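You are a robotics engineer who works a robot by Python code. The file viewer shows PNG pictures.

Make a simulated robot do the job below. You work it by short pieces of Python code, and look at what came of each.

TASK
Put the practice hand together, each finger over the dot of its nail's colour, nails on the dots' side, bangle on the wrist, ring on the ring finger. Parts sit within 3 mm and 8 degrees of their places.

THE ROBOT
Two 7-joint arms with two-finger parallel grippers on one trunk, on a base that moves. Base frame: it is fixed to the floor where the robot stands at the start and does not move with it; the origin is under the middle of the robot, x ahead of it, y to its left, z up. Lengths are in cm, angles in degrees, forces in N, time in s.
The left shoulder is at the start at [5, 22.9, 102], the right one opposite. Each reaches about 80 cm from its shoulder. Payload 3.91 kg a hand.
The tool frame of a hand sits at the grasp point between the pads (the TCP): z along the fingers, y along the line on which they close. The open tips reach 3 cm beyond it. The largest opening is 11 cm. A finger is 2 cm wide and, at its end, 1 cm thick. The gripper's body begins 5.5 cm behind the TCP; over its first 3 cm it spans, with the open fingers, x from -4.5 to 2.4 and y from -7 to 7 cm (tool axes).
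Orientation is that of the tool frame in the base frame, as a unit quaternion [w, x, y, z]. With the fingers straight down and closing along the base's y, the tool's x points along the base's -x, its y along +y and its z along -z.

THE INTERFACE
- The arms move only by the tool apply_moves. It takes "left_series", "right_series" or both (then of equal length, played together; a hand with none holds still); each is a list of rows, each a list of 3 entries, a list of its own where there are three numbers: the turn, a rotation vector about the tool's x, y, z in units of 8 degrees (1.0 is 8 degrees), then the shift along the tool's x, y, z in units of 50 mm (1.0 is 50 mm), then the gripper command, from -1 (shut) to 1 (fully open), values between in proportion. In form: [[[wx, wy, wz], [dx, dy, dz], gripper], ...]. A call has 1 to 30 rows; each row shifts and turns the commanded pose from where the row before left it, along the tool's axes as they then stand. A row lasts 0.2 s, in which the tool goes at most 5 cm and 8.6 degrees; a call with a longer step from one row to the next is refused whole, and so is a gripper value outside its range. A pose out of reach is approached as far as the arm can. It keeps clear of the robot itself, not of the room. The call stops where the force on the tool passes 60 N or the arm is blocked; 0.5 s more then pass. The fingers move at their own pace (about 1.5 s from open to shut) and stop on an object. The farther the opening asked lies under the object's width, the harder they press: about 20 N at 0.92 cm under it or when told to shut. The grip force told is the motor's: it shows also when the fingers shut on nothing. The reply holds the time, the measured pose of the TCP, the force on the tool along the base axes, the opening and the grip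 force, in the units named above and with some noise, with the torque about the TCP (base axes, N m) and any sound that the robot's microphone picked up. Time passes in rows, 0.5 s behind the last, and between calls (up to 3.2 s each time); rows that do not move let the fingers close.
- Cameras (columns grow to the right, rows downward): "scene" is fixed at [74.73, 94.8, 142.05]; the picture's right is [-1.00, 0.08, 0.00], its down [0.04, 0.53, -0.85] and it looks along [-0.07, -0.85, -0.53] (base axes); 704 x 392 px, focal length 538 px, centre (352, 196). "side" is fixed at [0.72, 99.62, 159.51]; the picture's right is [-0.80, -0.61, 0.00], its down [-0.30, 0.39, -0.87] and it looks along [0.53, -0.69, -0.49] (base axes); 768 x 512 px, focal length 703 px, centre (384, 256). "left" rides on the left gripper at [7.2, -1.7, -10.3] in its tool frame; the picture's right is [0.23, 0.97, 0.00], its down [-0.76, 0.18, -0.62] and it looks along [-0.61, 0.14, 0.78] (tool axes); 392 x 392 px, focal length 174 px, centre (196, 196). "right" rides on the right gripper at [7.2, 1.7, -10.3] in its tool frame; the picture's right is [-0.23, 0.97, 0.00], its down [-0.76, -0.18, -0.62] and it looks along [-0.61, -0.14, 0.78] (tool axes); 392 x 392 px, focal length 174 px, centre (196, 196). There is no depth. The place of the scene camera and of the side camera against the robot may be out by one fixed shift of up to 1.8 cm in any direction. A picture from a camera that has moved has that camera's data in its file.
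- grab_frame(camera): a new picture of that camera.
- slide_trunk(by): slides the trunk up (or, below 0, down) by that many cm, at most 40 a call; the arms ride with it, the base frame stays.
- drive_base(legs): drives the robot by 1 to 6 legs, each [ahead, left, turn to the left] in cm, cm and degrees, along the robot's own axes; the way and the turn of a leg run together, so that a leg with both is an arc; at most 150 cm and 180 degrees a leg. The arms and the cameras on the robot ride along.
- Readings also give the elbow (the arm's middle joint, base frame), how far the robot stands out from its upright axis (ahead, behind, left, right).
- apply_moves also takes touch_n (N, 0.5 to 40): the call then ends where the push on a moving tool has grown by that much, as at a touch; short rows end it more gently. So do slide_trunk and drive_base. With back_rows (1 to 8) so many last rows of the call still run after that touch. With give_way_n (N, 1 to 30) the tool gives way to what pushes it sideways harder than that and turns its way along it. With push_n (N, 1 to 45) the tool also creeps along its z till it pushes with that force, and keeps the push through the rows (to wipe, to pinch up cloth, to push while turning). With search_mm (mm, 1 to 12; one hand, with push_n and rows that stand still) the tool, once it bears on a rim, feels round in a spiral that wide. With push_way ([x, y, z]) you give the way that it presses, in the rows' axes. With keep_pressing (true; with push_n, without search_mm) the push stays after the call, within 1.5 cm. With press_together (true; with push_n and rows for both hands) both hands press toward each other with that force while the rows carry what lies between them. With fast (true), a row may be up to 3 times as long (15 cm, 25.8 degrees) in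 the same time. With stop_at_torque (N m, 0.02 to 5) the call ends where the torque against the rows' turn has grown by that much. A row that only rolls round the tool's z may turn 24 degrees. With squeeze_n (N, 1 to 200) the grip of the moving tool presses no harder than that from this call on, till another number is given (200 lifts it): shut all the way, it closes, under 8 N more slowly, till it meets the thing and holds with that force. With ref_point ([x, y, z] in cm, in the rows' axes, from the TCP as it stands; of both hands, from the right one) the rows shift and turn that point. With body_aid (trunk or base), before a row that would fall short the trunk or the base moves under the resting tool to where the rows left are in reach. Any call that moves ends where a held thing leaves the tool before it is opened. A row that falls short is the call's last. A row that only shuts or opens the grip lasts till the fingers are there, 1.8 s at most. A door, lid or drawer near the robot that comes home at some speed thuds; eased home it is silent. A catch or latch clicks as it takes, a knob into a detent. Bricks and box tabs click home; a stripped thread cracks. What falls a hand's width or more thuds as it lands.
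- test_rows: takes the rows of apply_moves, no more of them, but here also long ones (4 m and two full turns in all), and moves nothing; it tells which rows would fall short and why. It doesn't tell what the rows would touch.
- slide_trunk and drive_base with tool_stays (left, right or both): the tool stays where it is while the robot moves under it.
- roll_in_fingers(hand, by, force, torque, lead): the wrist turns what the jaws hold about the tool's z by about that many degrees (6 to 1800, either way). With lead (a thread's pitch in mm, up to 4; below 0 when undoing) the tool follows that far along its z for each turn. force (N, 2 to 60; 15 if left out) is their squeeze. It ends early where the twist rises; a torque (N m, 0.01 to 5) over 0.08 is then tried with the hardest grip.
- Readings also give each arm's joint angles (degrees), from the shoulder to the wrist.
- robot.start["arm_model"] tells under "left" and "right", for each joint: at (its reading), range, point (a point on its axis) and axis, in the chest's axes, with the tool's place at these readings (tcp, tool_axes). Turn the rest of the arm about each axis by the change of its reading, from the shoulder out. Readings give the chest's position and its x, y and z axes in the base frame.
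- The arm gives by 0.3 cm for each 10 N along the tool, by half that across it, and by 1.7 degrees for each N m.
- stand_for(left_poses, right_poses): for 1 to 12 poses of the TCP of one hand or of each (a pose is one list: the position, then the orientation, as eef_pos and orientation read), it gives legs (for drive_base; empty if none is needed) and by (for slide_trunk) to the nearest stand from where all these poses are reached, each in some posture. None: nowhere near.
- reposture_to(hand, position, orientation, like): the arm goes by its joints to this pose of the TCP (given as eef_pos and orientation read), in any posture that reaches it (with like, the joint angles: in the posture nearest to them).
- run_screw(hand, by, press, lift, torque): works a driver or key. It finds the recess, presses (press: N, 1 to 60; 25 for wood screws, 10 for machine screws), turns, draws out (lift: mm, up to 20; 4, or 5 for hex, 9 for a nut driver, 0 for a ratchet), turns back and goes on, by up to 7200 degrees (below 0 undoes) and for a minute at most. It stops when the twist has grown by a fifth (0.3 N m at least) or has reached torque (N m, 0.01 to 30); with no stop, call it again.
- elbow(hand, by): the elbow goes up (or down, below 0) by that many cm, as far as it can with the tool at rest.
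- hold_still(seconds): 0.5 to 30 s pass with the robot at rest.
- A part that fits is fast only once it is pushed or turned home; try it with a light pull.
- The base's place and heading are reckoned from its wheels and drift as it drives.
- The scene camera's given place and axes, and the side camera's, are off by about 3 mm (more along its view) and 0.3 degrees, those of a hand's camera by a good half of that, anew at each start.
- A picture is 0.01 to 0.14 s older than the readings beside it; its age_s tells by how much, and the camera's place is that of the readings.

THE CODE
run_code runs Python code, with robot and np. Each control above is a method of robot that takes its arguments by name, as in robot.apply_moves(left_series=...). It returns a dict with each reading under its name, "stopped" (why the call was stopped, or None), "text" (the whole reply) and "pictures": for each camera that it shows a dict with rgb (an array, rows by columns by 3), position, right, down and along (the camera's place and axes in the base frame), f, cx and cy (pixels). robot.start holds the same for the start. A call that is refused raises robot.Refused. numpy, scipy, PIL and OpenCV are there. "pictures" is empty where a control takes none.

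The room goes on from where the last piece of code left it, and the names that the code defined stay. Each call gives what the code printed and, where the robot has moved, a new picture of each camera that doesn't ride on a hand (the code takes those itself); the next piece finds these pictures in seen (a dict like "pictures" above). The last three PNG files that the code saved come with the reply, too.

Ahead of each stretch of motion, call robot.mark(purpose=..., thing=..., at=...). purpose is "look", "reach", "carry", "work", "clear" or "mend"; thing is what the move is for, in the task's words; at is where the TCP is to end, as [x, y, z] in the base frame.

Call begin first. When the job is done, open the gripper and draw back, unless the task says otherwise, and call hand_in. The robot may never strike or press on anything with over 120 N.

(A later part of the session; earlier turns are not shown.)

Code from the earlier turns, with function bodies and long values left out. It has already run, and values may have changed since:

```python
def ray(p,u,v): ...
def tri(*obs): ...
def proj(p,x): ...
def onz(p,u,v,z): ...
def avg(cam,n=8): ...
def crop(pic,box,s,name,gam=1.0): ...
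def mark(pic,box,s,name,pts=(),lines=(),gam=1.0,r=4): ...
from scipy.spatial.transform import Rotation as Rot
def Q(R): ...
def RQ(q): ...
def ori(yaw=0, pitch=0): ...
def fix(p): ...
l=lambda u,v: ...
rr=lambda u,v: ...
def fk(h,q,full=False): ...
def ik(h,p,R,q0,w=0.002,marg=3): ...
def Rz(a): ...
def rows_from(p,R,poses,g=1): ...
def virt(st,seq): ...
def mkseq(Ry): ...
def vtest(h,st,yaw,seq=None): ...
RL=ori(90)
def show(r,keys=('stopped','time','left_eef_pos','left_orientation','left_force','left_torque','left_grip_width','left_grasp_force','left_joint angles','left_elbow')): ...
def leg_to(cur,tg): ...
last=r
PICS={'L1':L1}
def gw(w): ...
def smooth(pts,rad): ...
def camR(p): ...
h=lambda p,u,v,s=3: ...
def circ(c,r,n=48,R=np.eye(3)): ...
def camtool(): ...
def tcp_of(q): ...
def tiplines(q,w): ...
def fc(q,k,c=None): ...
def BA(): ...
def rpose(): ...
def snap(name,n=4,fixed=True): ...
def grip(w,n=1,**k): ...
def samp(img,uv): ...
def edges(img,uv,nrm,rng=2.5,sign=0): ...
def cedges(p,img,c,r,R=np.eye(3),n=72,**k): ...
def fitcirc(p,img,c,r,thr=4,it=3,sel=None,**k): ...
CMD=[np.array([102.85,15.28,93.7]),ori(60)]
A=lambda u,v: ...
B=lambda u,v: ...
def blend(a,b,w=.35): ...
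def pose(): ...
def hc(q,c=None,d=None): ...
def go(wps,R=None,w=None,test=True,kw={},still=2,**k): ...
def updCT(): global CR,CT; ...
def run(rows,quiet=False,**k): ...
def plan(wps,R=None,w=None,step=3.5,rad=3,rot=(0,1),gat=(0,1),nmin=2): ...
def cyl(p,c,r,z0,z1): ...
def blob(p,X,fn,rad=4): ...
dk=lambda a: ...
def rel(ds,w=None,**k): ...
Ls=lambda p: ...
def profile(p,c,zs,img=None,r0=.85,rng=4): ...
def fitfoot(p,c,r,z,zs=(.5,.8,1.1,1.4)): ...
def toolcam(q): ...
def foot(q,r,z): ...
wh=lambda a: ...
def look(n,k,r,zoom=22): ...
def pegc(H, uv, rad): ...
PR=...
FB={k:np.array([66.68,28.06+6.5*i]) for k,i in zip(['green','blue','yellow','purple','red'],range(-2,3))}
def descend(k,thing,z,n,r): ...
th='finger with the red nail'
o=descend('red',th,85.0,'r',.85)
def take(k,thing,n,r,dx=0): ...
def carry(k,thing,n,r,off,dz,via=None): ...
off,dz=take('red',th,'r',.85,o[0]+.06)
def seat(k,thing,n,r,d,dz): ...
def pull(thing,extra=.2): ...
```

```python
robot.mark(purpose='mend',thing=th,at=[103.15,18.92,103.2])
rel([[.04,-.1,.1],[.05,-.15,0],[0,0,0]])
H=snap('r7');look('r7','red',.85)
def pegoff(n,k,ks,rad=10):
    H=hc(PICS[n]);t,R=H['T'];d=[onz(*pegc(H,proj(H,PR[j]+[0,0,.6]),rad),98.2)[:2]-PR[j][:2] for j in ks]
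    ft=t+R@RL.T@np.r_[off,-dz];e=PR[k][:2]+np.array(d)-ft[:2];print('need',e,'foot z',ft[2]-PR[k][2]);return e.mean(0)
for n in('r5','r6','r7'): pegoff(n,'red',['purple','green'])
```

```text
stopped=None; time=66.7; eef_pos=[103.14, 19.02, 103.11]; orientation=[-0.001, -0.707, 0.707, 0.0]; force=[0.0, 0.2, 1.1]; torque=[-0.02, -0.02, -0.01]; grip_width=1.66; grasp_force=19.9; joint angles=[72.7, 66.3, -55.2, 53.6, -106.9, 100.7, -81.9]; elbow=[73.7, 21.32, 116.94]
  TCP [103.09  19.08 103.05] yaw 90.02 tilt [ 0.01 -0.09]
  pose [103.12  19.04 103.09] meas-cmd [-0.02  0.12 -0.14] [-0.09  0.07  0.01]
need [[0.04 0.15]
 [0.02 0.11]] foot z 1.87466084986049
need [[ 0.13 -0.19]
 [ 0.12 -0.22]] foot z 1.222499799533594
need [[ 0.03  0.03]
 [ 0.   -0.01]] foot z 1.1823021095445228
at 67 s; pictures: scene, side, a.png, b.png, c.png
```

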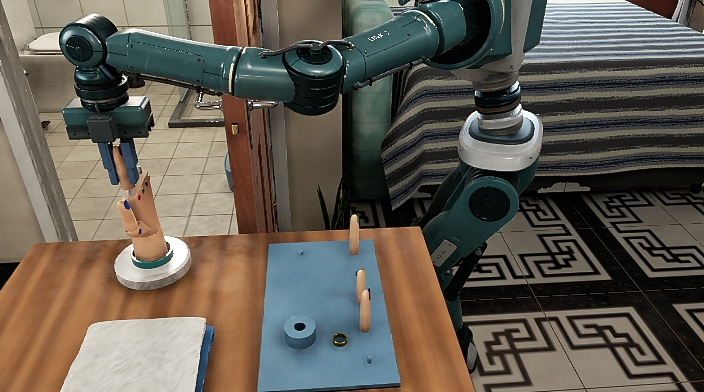

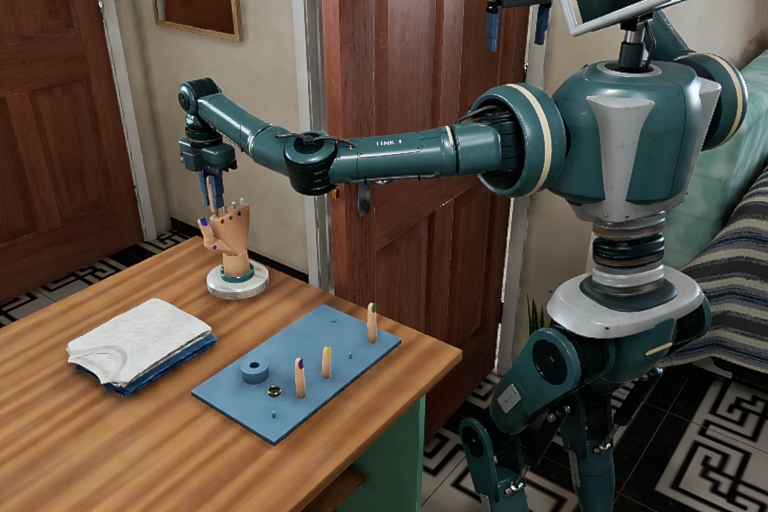

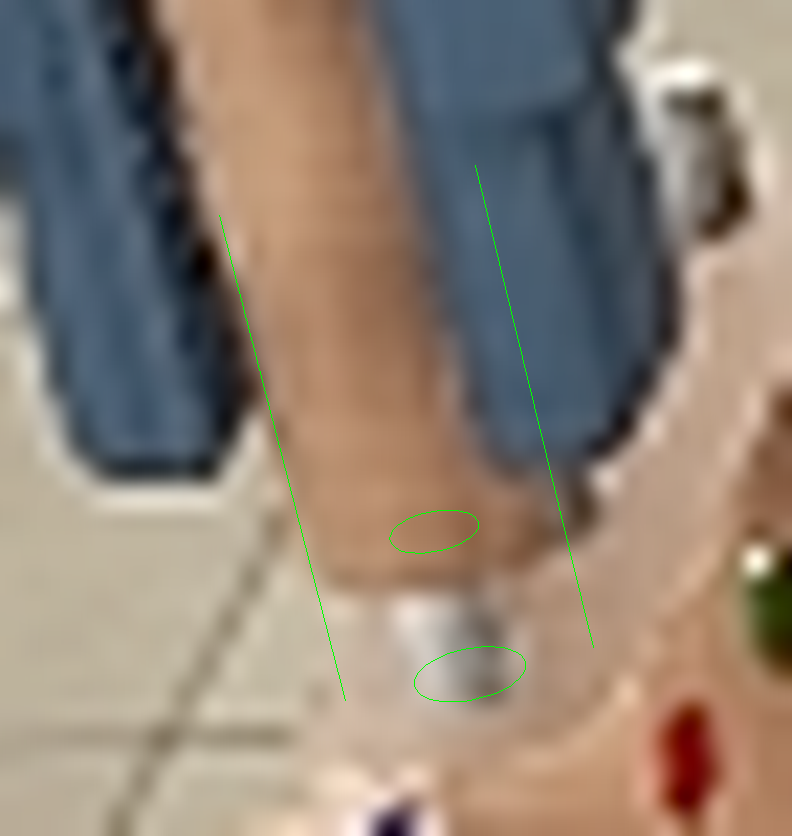

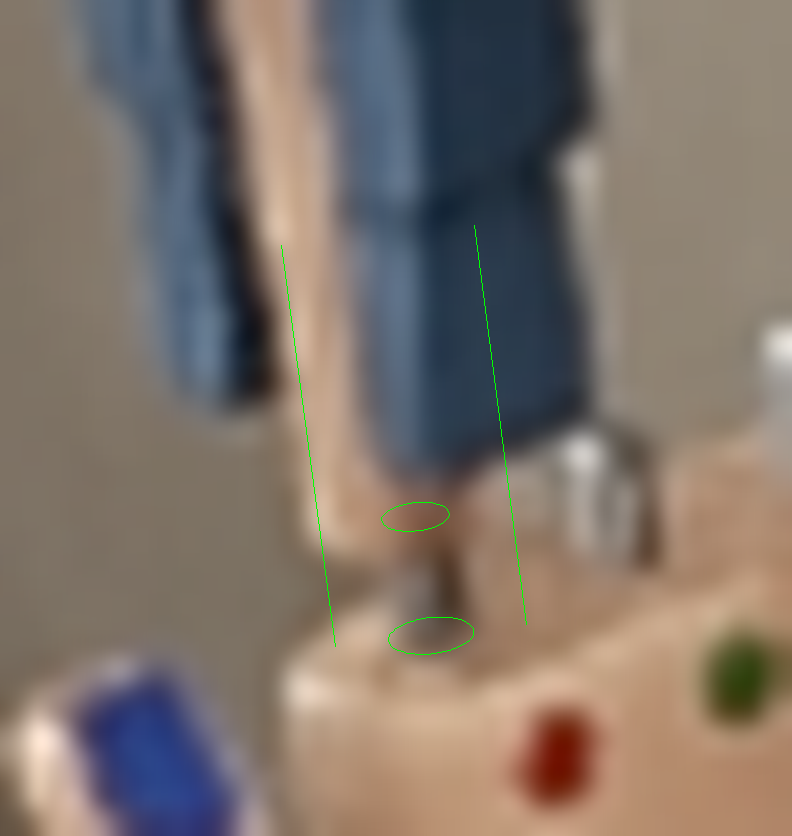

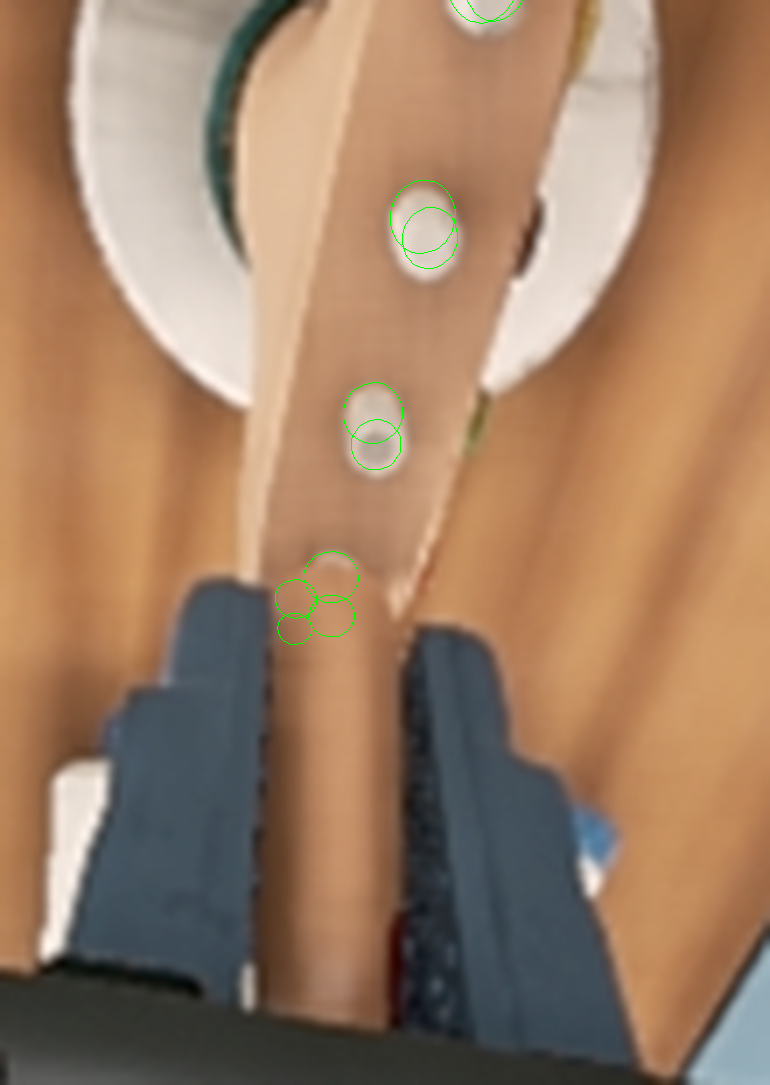

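```python
robot.mark(purpose='carry',thing=th,at=[103.13,18.95,101.9])
rel([[.01,-.09,-.03],[0,0,-.15]]+[[0,0,-.23]]*6,touch_n=8)
H=snap('r8');look('r8','red',.85);pegoff('r8','red',['purple','green'],12)
if 'snap' in last['text']: f=pull(th)
```

```text
stopped=None; time=68.6; eef_pos=[103.15, 19.02, 101.85]; orientation=[-0.001, 0.708, -0.706, -0.001]; force=[-2.3, 3.5, 3.5]; torque=[0.13, 0.07, -0.02]; grip_width=1.66; grasp_force=19.9; joint angles=[71.0, 66.2, -55.5, 53.7, -106.5, 99.1, -81.5]; elbow=[73.39, 21.17, 116.82]
  TCP [103.1   18.97 101.92] yaw 90.12 tilt [-0.05  0.22]
['heard: snap']
  pose [103.13  19.   101.88] meas-cmd [-0.01  0.12  0.26] [0.21 0.04 0.14]
need [[0.07 0.09]
 [0.06 0.06]] foot z -0.03253747103131843
  pose [103.15  19.   101.86] meas-cmd [ 0.01  0.12 -0.13] [0.25 0.12 0.04]
pull [-2.08, 2.3, -1.35] [-1.7, 2.0, -1.1]
at 70 s; pictures: scene, side, a.png, b.png, c.png
```

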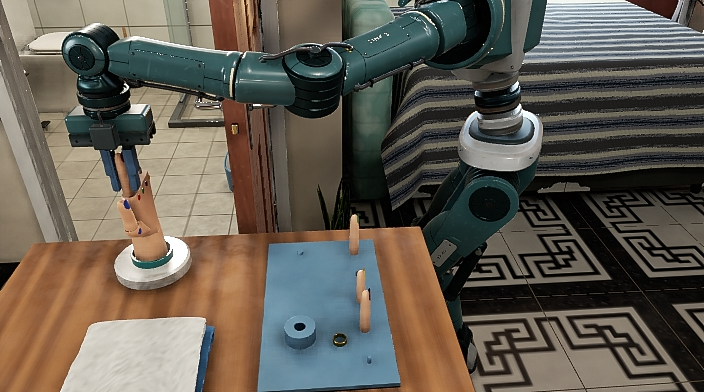

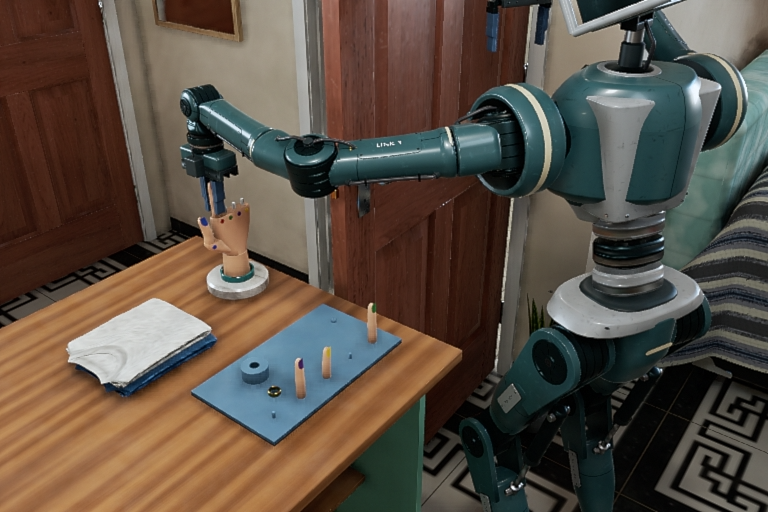

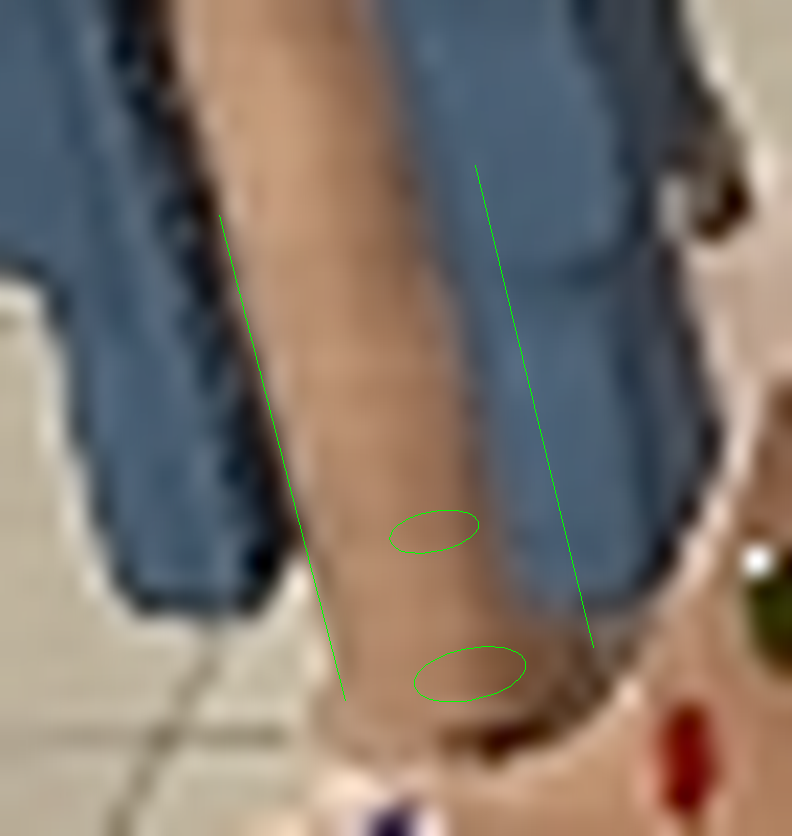

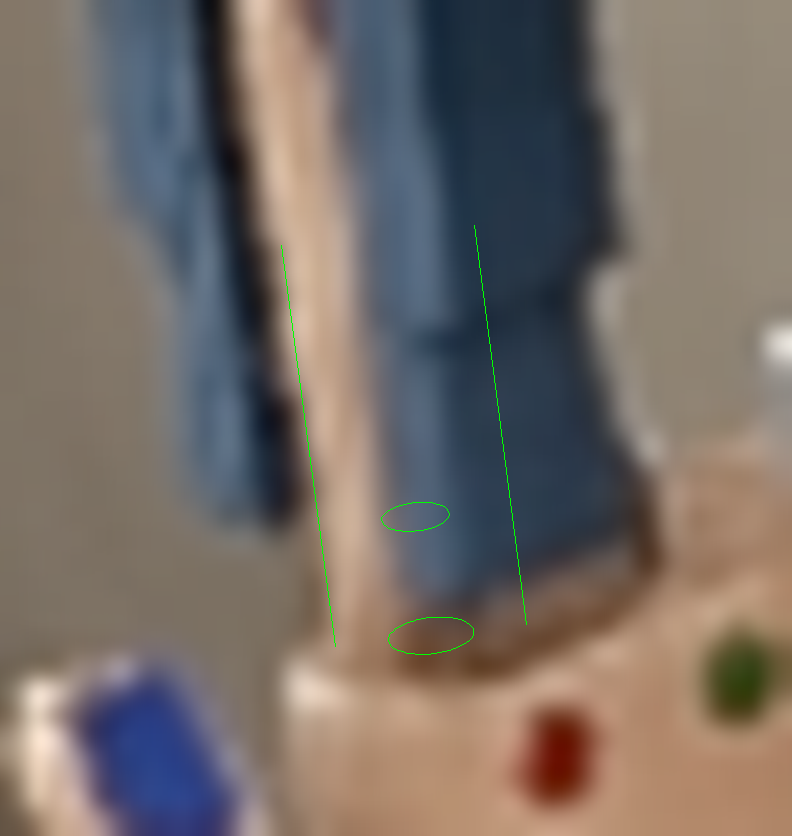

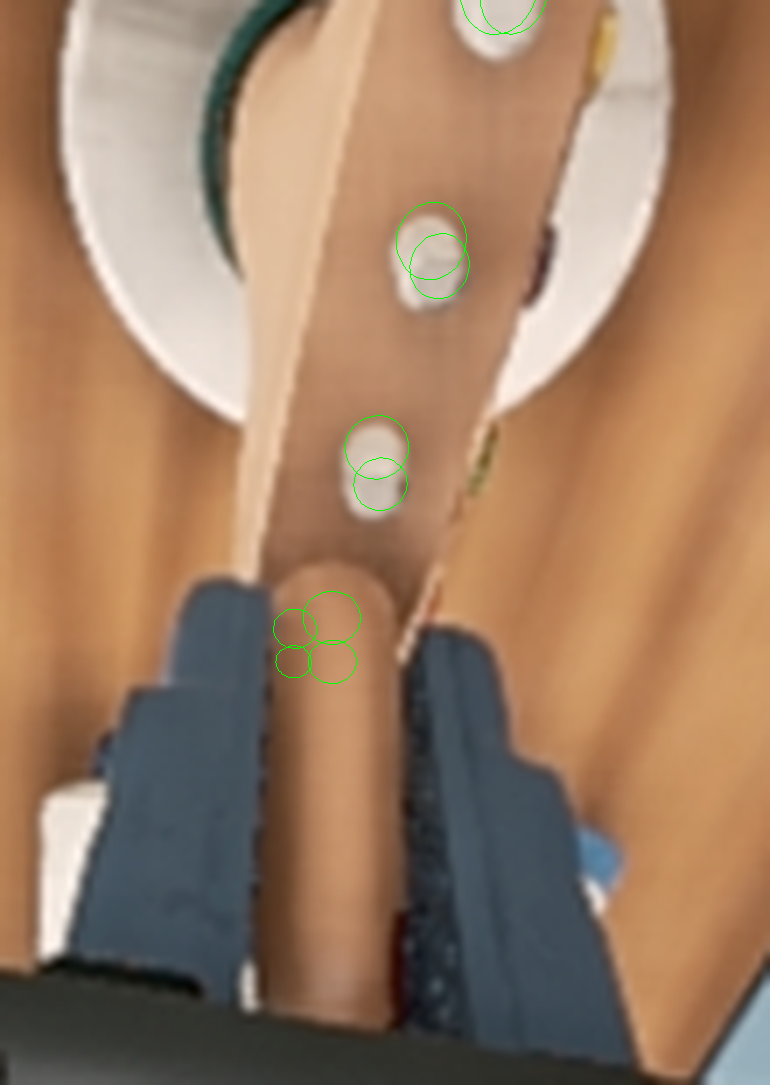

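```python
def leave(thing,k2,thing2,zup,zh,n,w=3.4,via=None):
    t=pose()[0];robot.mark(purpose='clear',thing=thing,at=[t[0],t[1],zup])
    grip(w);CMD[0]=pose()[0];t=CMD[0].copy();v=FB[k2]
    robot.mark(purpose='reach',thing=thing2,at=[v[0],v[1],zh])
    go([[t[0],t[1],zup+2.5],[t[0]-8,max(t[1],17)+.15*(v[1]-t[1]),zup+1.5],via or [v[0],v[1],zh+5],[v[0],v[1],zh]],RL,rad=[2.5,4,4],step=4.5)
    H=snap(n+'1');mark(H,(120,40,280,230),5,'a.png',lines=[circ([*v,80.8],.85) for v in FB.values()])
    crop(H['S'],(95,130,200,295),6,'b.png',.8)
th2='finger with the green nail'
leave(th,'green',th2,109,93.8,'g',via=[68.5,15.3,96]);th=th2
```

```text
stopped=None; time=70.3; eef_pos=[103.27, 18.81, 101.92]; orientation=[0.002, 0.707, -0.707, 0.002]; force=[0.0, 0.0, 0.1]; torque=[0.01, 0.0, -0.02]; grip_width=3.34; grasp_force=0.0; joint angles=[71.2, 66.1, -55.3, 53.4, -106.2, 99.3, -81.9]; elbow=[73.39, 21.17, 116.82]
  TCP [103.1   19.04 102.05] yaw 90.03 tilt [-0.21 -0.32]
  pose [103.21  18.89 101.96] meas-cmd [ 0.06 -0.04  0.03] [-0.37  0.09  0.  ]
stopped=None; time=73.7; eef_pos=[66.69, 14.91, 93.59]; orientation=[0.0, -0.706, 0.708, -0.002]; force=[-1.0, 0.1, 0.9]; torque=[0.0, 0.01, -0.02]; grip_width=3.34; grasp_force=0.1; joint angles=[58.0, 126.2, -93.4, 143.6, -103.6, 57.4, -44.8]; elbow=[47.5, 31.58, 128.96]
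  TCP [66.53 14.91 93.64] yaw 89.93 tilt [ 0.15 -0.25]
  pose [66.63 14.91 93.61] meas-cmd [-0.05 -0.15 -0.19] [-0.21 -0.15 -0.11]
at 74 s; pictures: scene, side, a.png, b.png
```

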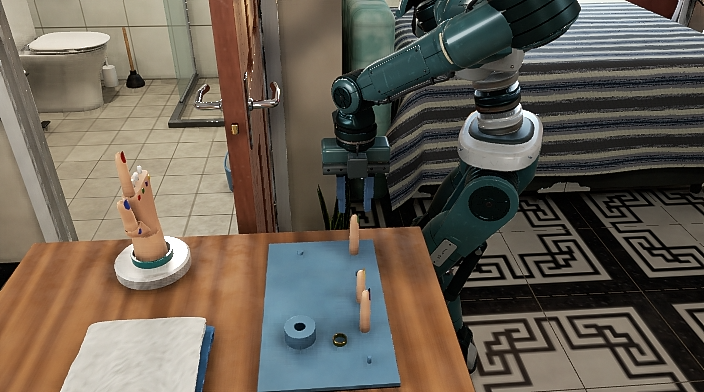

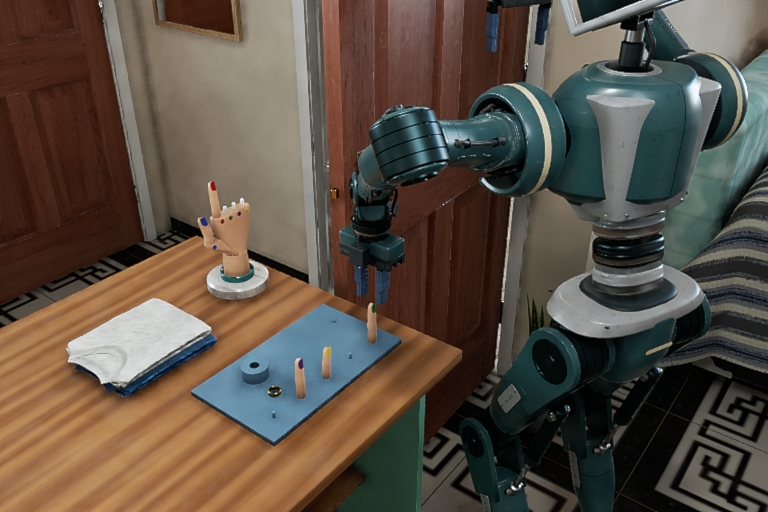

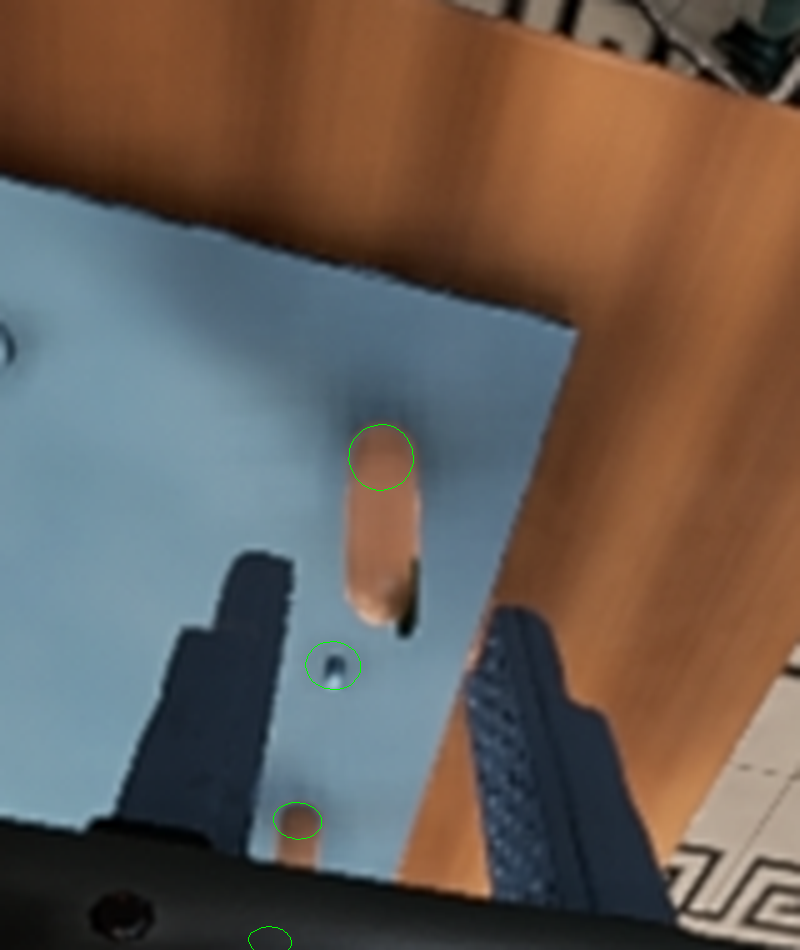

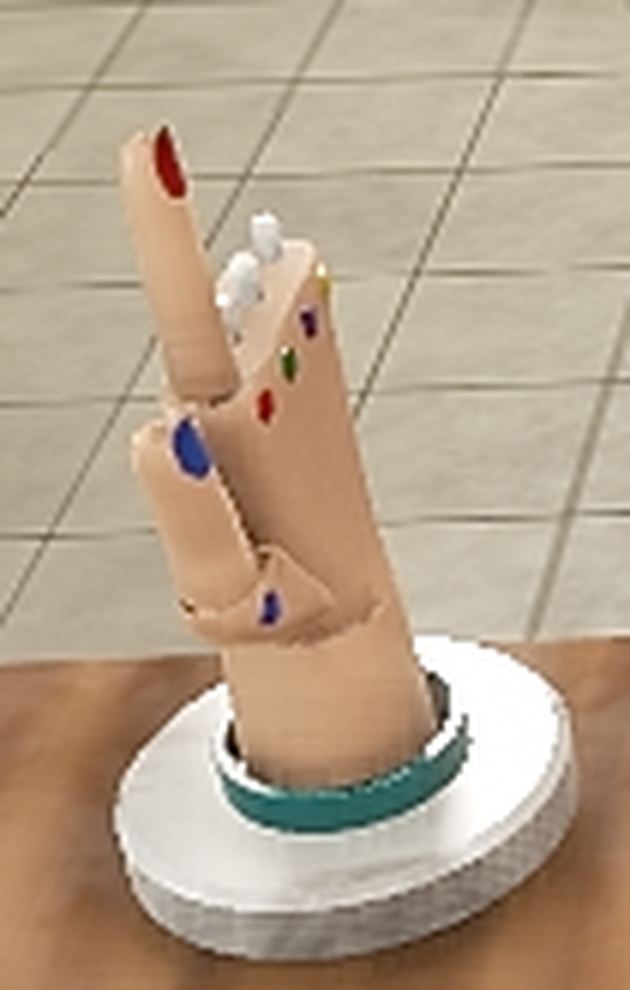

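```python
def descend(k,thing,z,n,r,dy=0):
    v=FB[k];robot.mark(purpose='reach',thing=thing,at=[v[0],v[1]+dy,z])
    go([[v[0],v[1]+dy,91],[v[0],v[1]+dy,z]],RL,step=2.2,rad=1.5)
    H=snap(n+'2');t=H['T'][0];f=foot(PICS[n+'2'],r-.03,80.95-t[2]);print('foot',f);return f[0]
def carry(k,thing,n,r,off,dz,via):
    v=PR[k]+[-off[0],-off[1],dz+1.85]
    robot.mark(purpose='carry',thing=thing,at=v.tolist())
    go(via+[v+[-2,-1.3,3.5],v+[0,-.3,1.5],v],RL,rad=[6]*len(via)+[3,1],step=4.0)
    H=snap(n+'5');look(n+'5',k,r)
o=descend('green',th,85.2,'g',.88)
assert abs(o[0]+.05)<.35 and abs(o[1])<.3
off,dz=take('green',th,'g',.88,o[0]+.06)
carry('green',th,'g',.88,off,dz,[[78,16,97]])
need=pegoff('g5','green',['yellow','purple'])
```

```text
stopped=None; time=75.3; eef_pos=[66.79, 15.06, 85.18]; orientation=[-0.001, -0.706, 0.708, -0.002]; force=[-0.3, 0.2, 0.4]; torque=[-0.01, 0.04, 0.0]; grip_width=3.34; grasp_force=0.0; joint angles=[56.9, 112.8, -109.1, 135.2, -121.4, 47.1, -32.9]; elbow=[53.71, 32.32, 125.3]
  TCP [66.65 15.12 85.15] yaw 89.99 tilt [ 0.14 -0.2 ]
  pose [66.74 15.08 85.17] meas-cmd [ 0.06  0.02 -0.03] [-0.22 -0.11 -0.09]
foot (array([-0.11, -0.09]), 0.007384604925513849, 31)
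stopped=None; time=76.3; eef_pos=[66.79, 15.07, 85.18]; orientation=[-0.001, -0.706, 0.708, -0.002]; force=[0.5, 0.0, -0.8]; torque=[-0.03, 0.0, -0.01]; grip_width=1.68; grasp_force=20.3; joint angles=[56.9, 112.8, -109.1, 135.2, -121.4, 47.1, -32.9]; elbow=[53.71, 32.32, 125.3]
  TCP [66.65 15.13 85.15] yaw 90.00 tilt [ 0.14 -0.19]
  pose [66.74 15.09 85.17] meas-cmd [ 0.04  0.02 -0.02] [-0.16 -0.08 -0.06]
stopped=None; time=77.8; eef_pos=[66.61, 15.03, 88.37]; orientation=[-0.001, -0.706, 0.708, -0.002]; force=[-0.2, 0.3, -0.3]; torque=[0.01, -0.03, 0.0]; grip_width=1.64; grasp_force=19.8; joint angles=[56.4, 118.1, -103.3, 139.0, -115.4, 50.4, -37.5]; elbow=[51.5, 31.75, 127.03]
  TCP [66.53 15.09 88.24] yaw 89.84 tilt [ 0.09 -0.11]
  pose [66.58 15.05 88.32] meas-cmd [-0.12 -0.02  0.13] [-0.12 -0.06 -0.14]
foot in hand (array([-0.07, -0.09]), 0.008581071825597086, 30) (array([-0.05, -0.06]), 0.02417252982205048, 30) 4.320636848718607
stopped=None; time=80.8; eef_pos=[103.26, 16.62, 103.83]; orientation=[-0.001, -0.706, 0.708, -0.002]; force=[0.0, 0.0, 0.5]; torque=[-0.01, -0.01, 0.0]; grip_width=1.64; grasp_force=20.2; joint angles=[78.1, 66.2, -64.0, 56.1, -102.4, 99.6, -77.9]; elbow=[74.18, 21.17, 118.01]
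  TCP [103.21  16.81 103.78] yaw 89.95 tilt [ 0.04 -0.24]
  pose [103.24  16.69 103.81] meas-cmd [0.08 0.07 0.04] [-0.24 -0.06 -0.1 ]
need [[-0.08 -0.01]
 [-0.09 -0.04]] foot z 1.8919457110960707
at 81 s; pictures: scene, side, a.png, b.png, c.png
```

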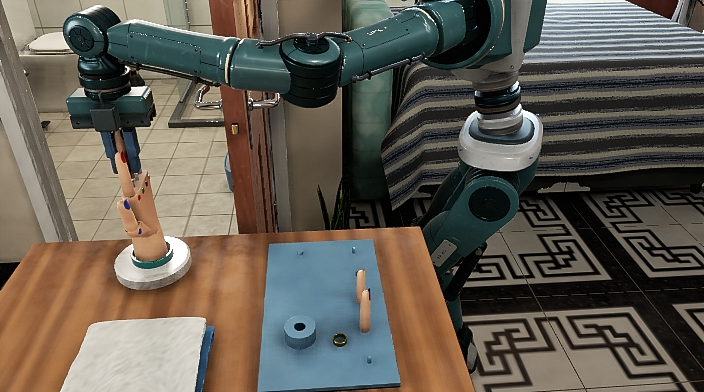

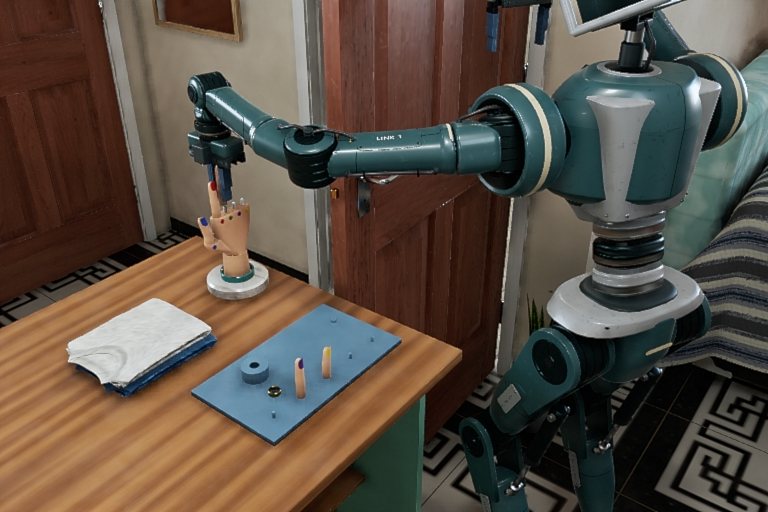

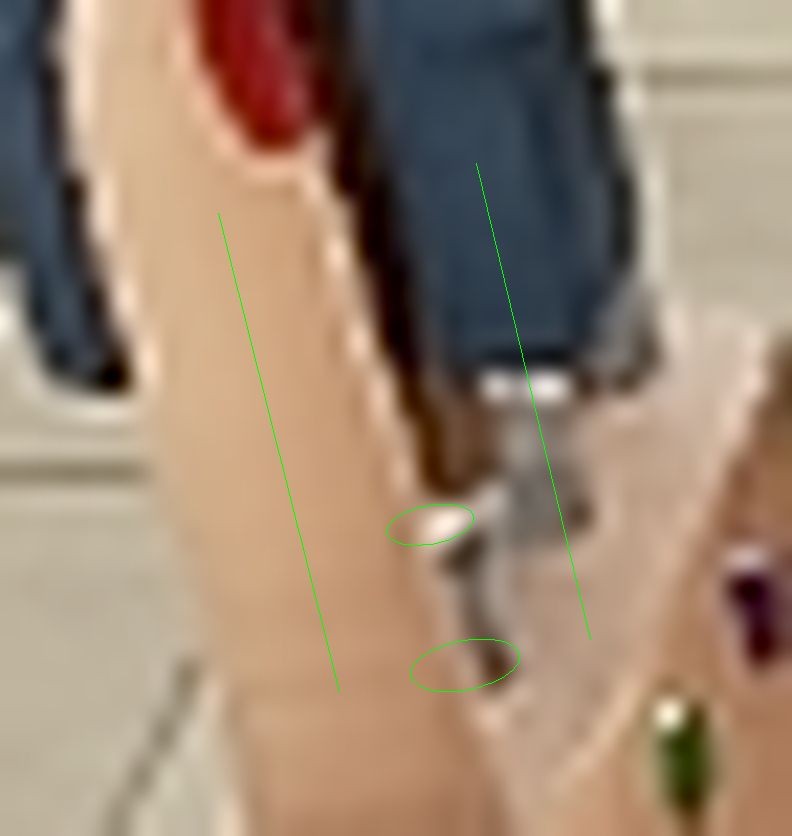

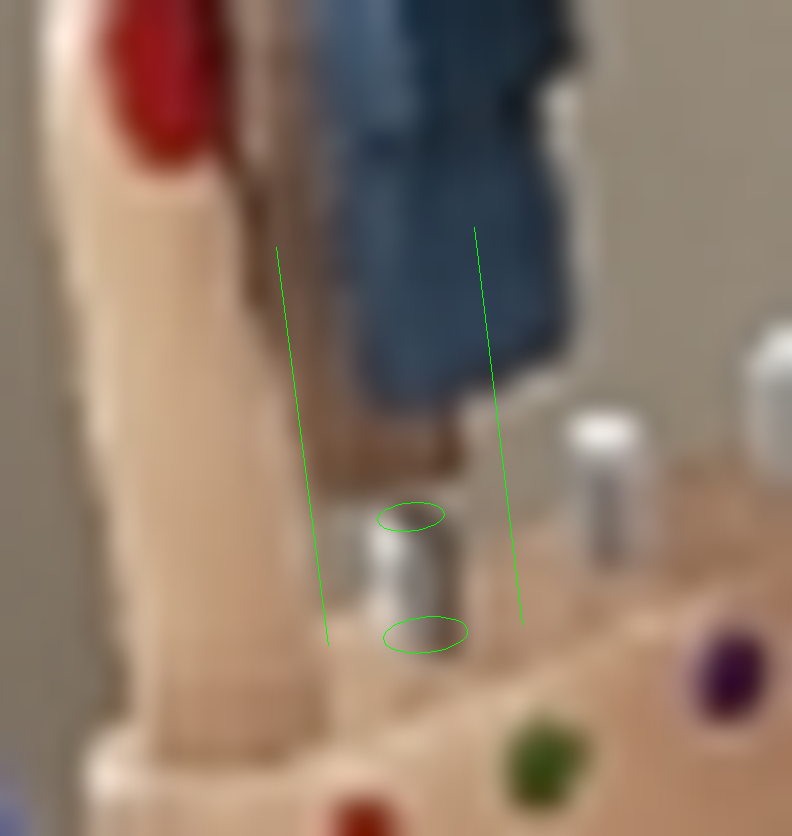

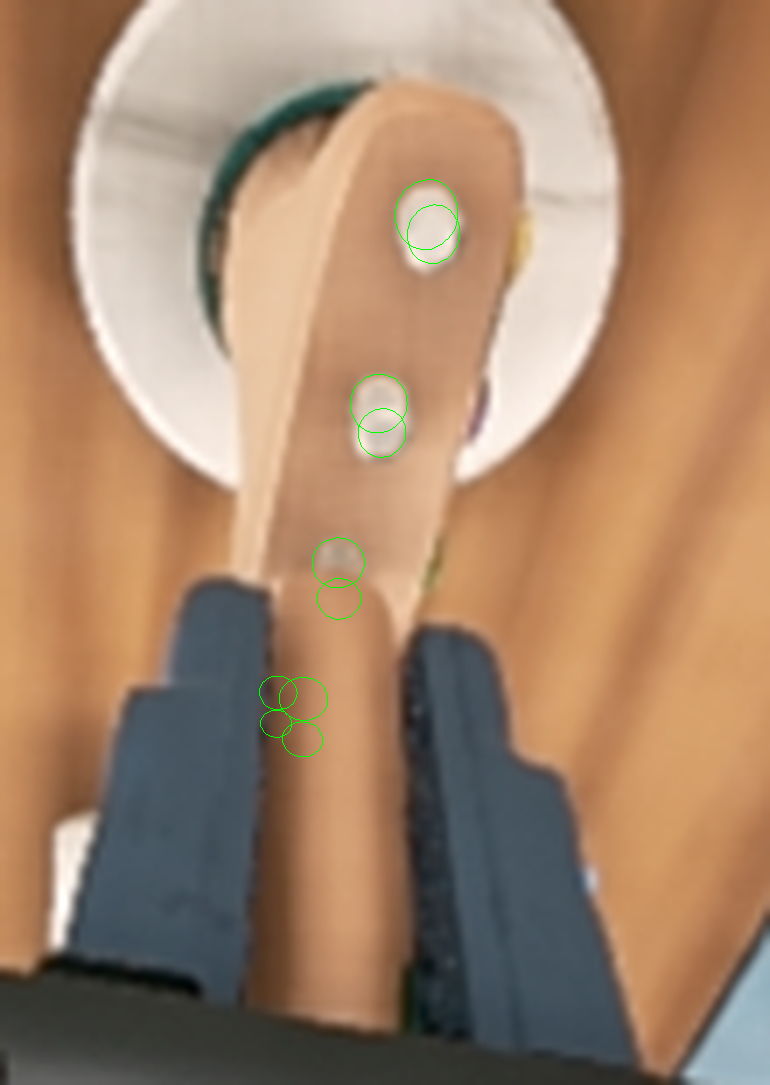

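```python
BIAS=np.array([.05,.06])
def seat(k,thing,n,r,need,meas):
    d=need-BIAS;t=pose()[0];zs=PR[k][2]+dz;robot.mark(purpose='carry',thing=thing,at=[t[0]+d[0],t[1]+d[1],zs])
    h=max(t[2]-zs-1.45,0)
    rel([[d[0]*.5,d[1]*.5,-h/2]]*2,quiet=True);snap(n+'6');d=meas(n+'6')-BIAS
    if np.linalg.norm(d)>.25: look(n+'6',k,r);return False
    tot=pose()[0][2]-zs+.3;m=int(np.ceil((tot-.25)/.25))
    rel([[d[0],d[1],-.08],[0,0,-.17]]+[[0,0,-(tot-.25)/m]]*m,touch_n=8)
    H=snap(n+'7');look(n+'7',k,r);meas(n+'7');return 'snap' in last['text']
if seat('green',th,'g',.88,need,lambda n:pegoff(n,'green',['yellow','purple'],11)): f=pull(th,.27)
```

```text
pose [102.9   16.71 103.33] meas-cmd [-0.15  0.16 -0.01] [-0.19 -0.1  -0.08]
need [[0.17 0.03]
 [0.16 0.04]] foot z 1.4135642357402105
stopped=None; time=83.7; eef_pos=[103.24, 16.57, 101.91]; orientation=[0.0, -0.706, 0.708, -0.002]; force=[-0.3, 0.5, 3.3]; torque=[0.03, 0.05, -0.02]; grip_width=1.64; grasp_force=19.6; joint angles=[75.4, 66.8, -64.2, 57.2, -101.4, 96.9, -77.2]; elbow=[73.55, 21.09, 117.6]
  TCP [103.03  16.62 101.99] yaw 90.02 tilt [ 0.2  -0.18]
['heard: snap']
  pose [103.17  16.59 101.94] meas-cmd [ 0.05 -0.    0.31] [-0.06 -0.14 -0.03]
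need [[0.08 0.13]
 [0.07 0.09]] foot z 0.01832539453870652
  pose [103.18  16.6  101.94] meas-cmd [ 0.07  0.01 -0.12] [-0.15 -0.03 -0.05]
pull [-1.02, -1.8, -2.07] [-1.0, -2.9, -2.1]
at 85 s; pictures: scene, side, a.png, b.png, c.png
```

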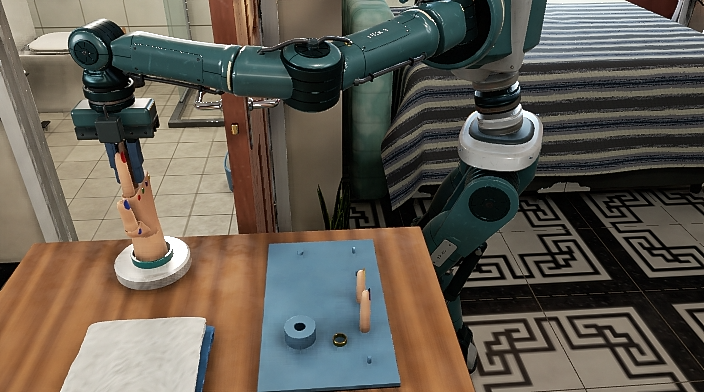

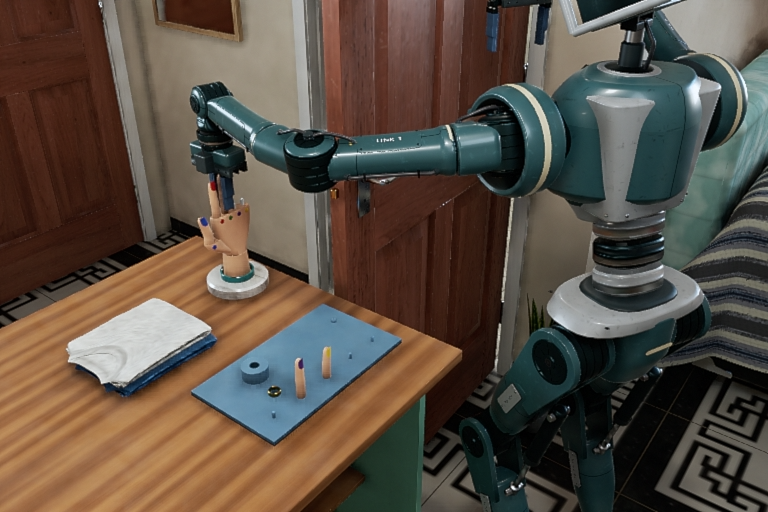

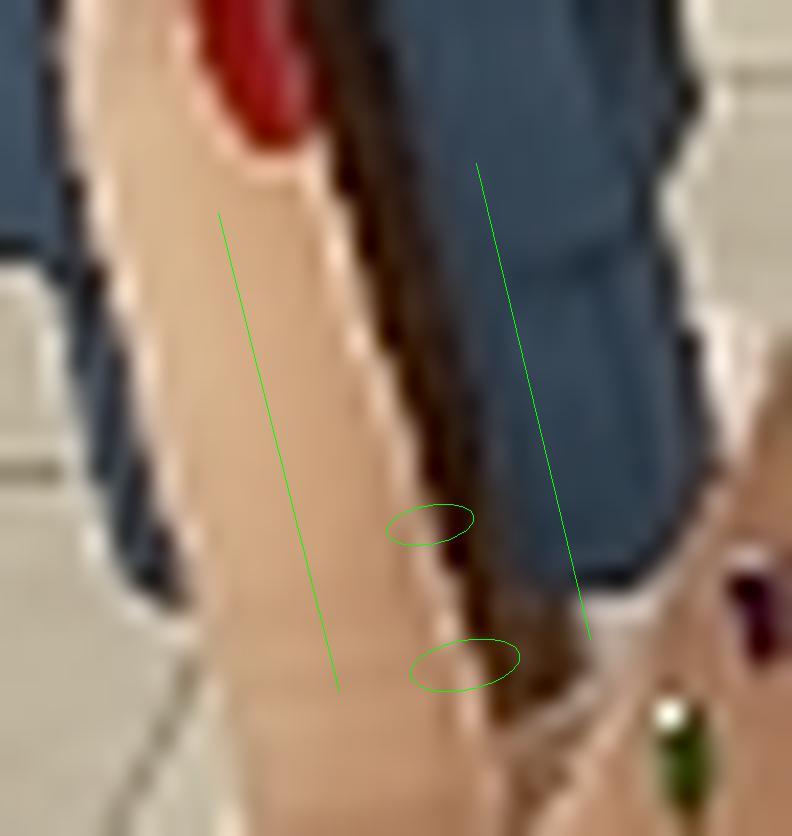

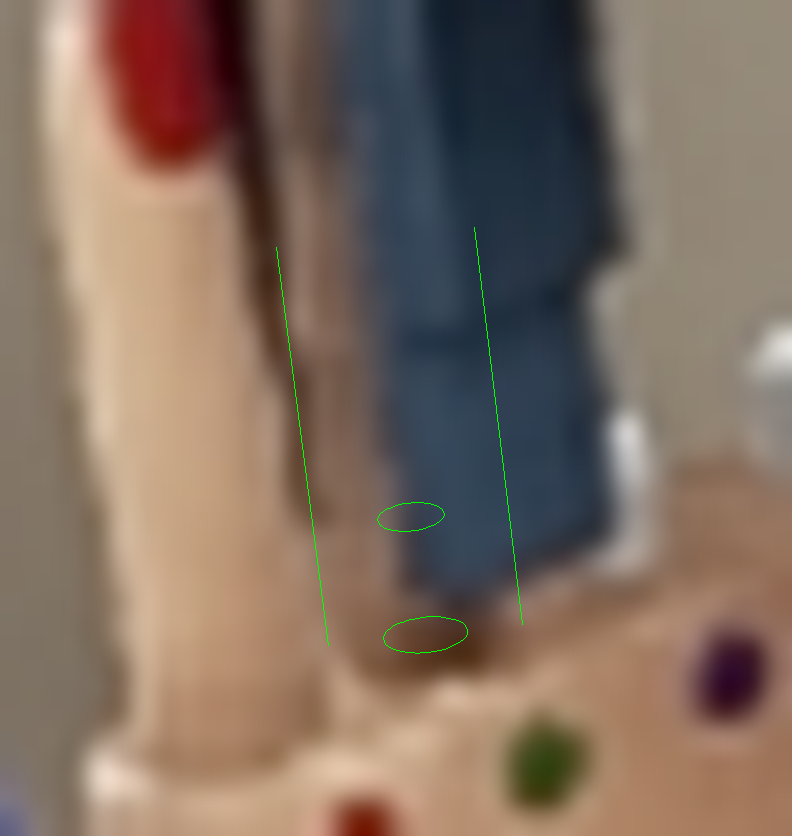

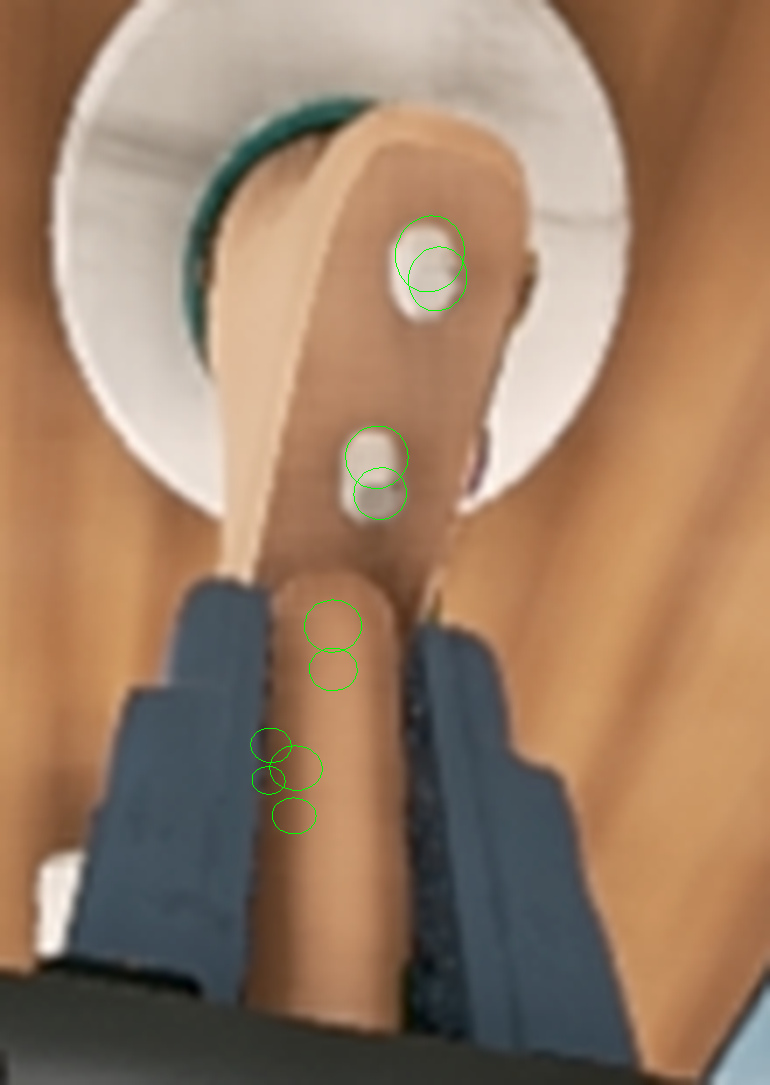

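```python
BIAS=np.array([.07,.09])
th2='finger with the purple nail'
leave(th,'purple',th2,110,93.8,'u');th=th2
H=hc(PICS['u1']);print(profile(H,FB['purple'],80.8+np.array([1,2,3.]),r0=.82,rng=3))
o=descend('purple',th,85.3,'u',.82)
assert abs(o[0]+.05)<.35 and abs(o[1])<.3
off,dz=take('purple',th,'u',.82,o[0]+.08)
carry('purple',th,'u',.82,off,dz,[[73,32,97]])
need=pegoff('u5','purple',['yellow'])
```

```text
stopped=None; time=85.2; eef_pos=[103.23, 16.62, 102.11]; orientation=[0.001, -0.707, 0.707, 0.001]; force=[0.6, 1.0, 0.8]; torque=[0.01, 0.0, 0.01]; grip_width=3.37; grasp_force=0.0; joint angles=[75.8, 66.7, -64.3, 57.2, -101.8, 97.3, -77.2]; elbow=[73.61, 21.35, 117.74]
  TCP [102.99  16.72 102.06] yaw 90.08 tilt [0.06 0.11]
  pose [103.14  16.65 102.09] meas-cmd [0.03 0.06 0.03] [0.24 0.01 0.09]
stopped=None; time=88.7; eef_pos=[66.71, 34.26, 94.07]; orientation=[0.001, -0.706, 0.708, 0.001]; force=[1.2, -0.2, 0.5]; torque=[0.0, 0.02, 0.0]; grip_width=3.37; grasp_force=0.0; joint angles=[82.4, 139.5, -103.2, 112.1, -91.6, 70.9, -93.4]; elbow=[38.45, 30.75, 122.73]
  TCP [66.59 34.34 93.83] yaw 89.94 tilt [0.05 0.2 ]
  pose [66.67 34.29 93.98] meas-cmd [-0.01 -0.27  0.18] [ 0.18 -0.03 -0.11]
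[[0.   1.   2.  ]
 [0.05 0.04 0.04]
 [0.83 0.8  0.8 ]]
stopped=None; time=90.5; eef_pos=[66.71, 34.47, 85.39]; orientation=[0.001, -0.706, 0.708, 0.001]; force=[-0.4, 0.7, -0.1]; torque=[0.02, 0.01, 0.0]; grip_width=3.37; grasp_force=0.0; joint angles=[86.9, 133.4, -119.7, 105.6, -97.4, 58.7, -91.8]; elbow=[41.46, 31.74, 120.09]
  TCP [66.66 34.49 85.42] yaw 89.93 tilt [0.08 0.2 ]
  pose [66.69 34.48 85.4 ] meas-cmd [ 0.01 -0.08  0.1 ] [ 0.18 -0.04 -0.12]
foot (array([-0.11, -0.06]), 0.012845878117533904, 30)
stopped=None; time=91.2; eef_pos=[66.82, 34.52, 85.5]; orientation=[0.001, -0.706, 0.708, 0.001]; force=[0.6, -0.5, 0.7]; torque=[-0.06, 0.0, -0.01]; grip_width=1.52; grasp_force=20.3; joint angles=[86.8, 133.4, -119.4, 105.7, -97.3, 58.7, -91.9]; elbow=[41.06, 31.51, 120.01]
  TCP [66.64 34.49 85.53] yaw 89.91 tilt [0.1  0.19]
  pose [66.76 34.51 85.51] meas-cmd [ 0.07 -0.02  0.17] [ 0.13 -0.04 -0.1 ]
stopped=None; time=92.7; eef_pos=[66.75, 34.56, 88.38]; orientation=[0.001, -0.706, 0.708, 0.001]; force=[0.3, 0.4, -1.8]; torque=[0.0, 0.01, 0.02]; grip_width=1.52; grasp_force=20.0; joint angles=[85.0, 135.8, -113.8, 108.2, -95.6, 62.8, -92.6]; elbow=[40.19, 31.31, 121.13]
  TCP [66.5  34.43 88.27] yaw 89.93 tilt [0.08 0.18]
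  pose [66.66 34.52 88.34] meas-cmd [-0.02 -0.01  0.  ] [ 0.12 -0.03 -0.09]
foot in hand (array([ 0.01, -0.05]), 0.009542551719095571, 29) (array([-0.03,  0.02]), 0.016910510814917845, 30) 4.661789792731099
stopped=None; time=96.2; eef_pos=[103.16, 14.37, 104.44]; orientation=[0.001, -0.706, 0.708, 0.001]; force=[0.5, -0.8, 0.5]; torque=[0.01, 0.0, -0.01]; grip_width=1.51; grasp_force=18.9; joint angles=[86.8, 66.4, -78.0, 59.1, -96.0, 97.0, -73.4]; elbow=[73.89, 21.11, 119.74]
  TCP [103.02  14.39 104.27] yaw 89.92 tilt [0.04 0.15]
  pose [103.11  14.38 104.38] meas-cmd [-0.03  0.15  0.27] [ 0.16 -0.02 -0.12]
need [[-0.02 -0.17]] foot z 2.1190906822306204
at 96 s; pictures: scene, side, a.png, b.png, c.png
```

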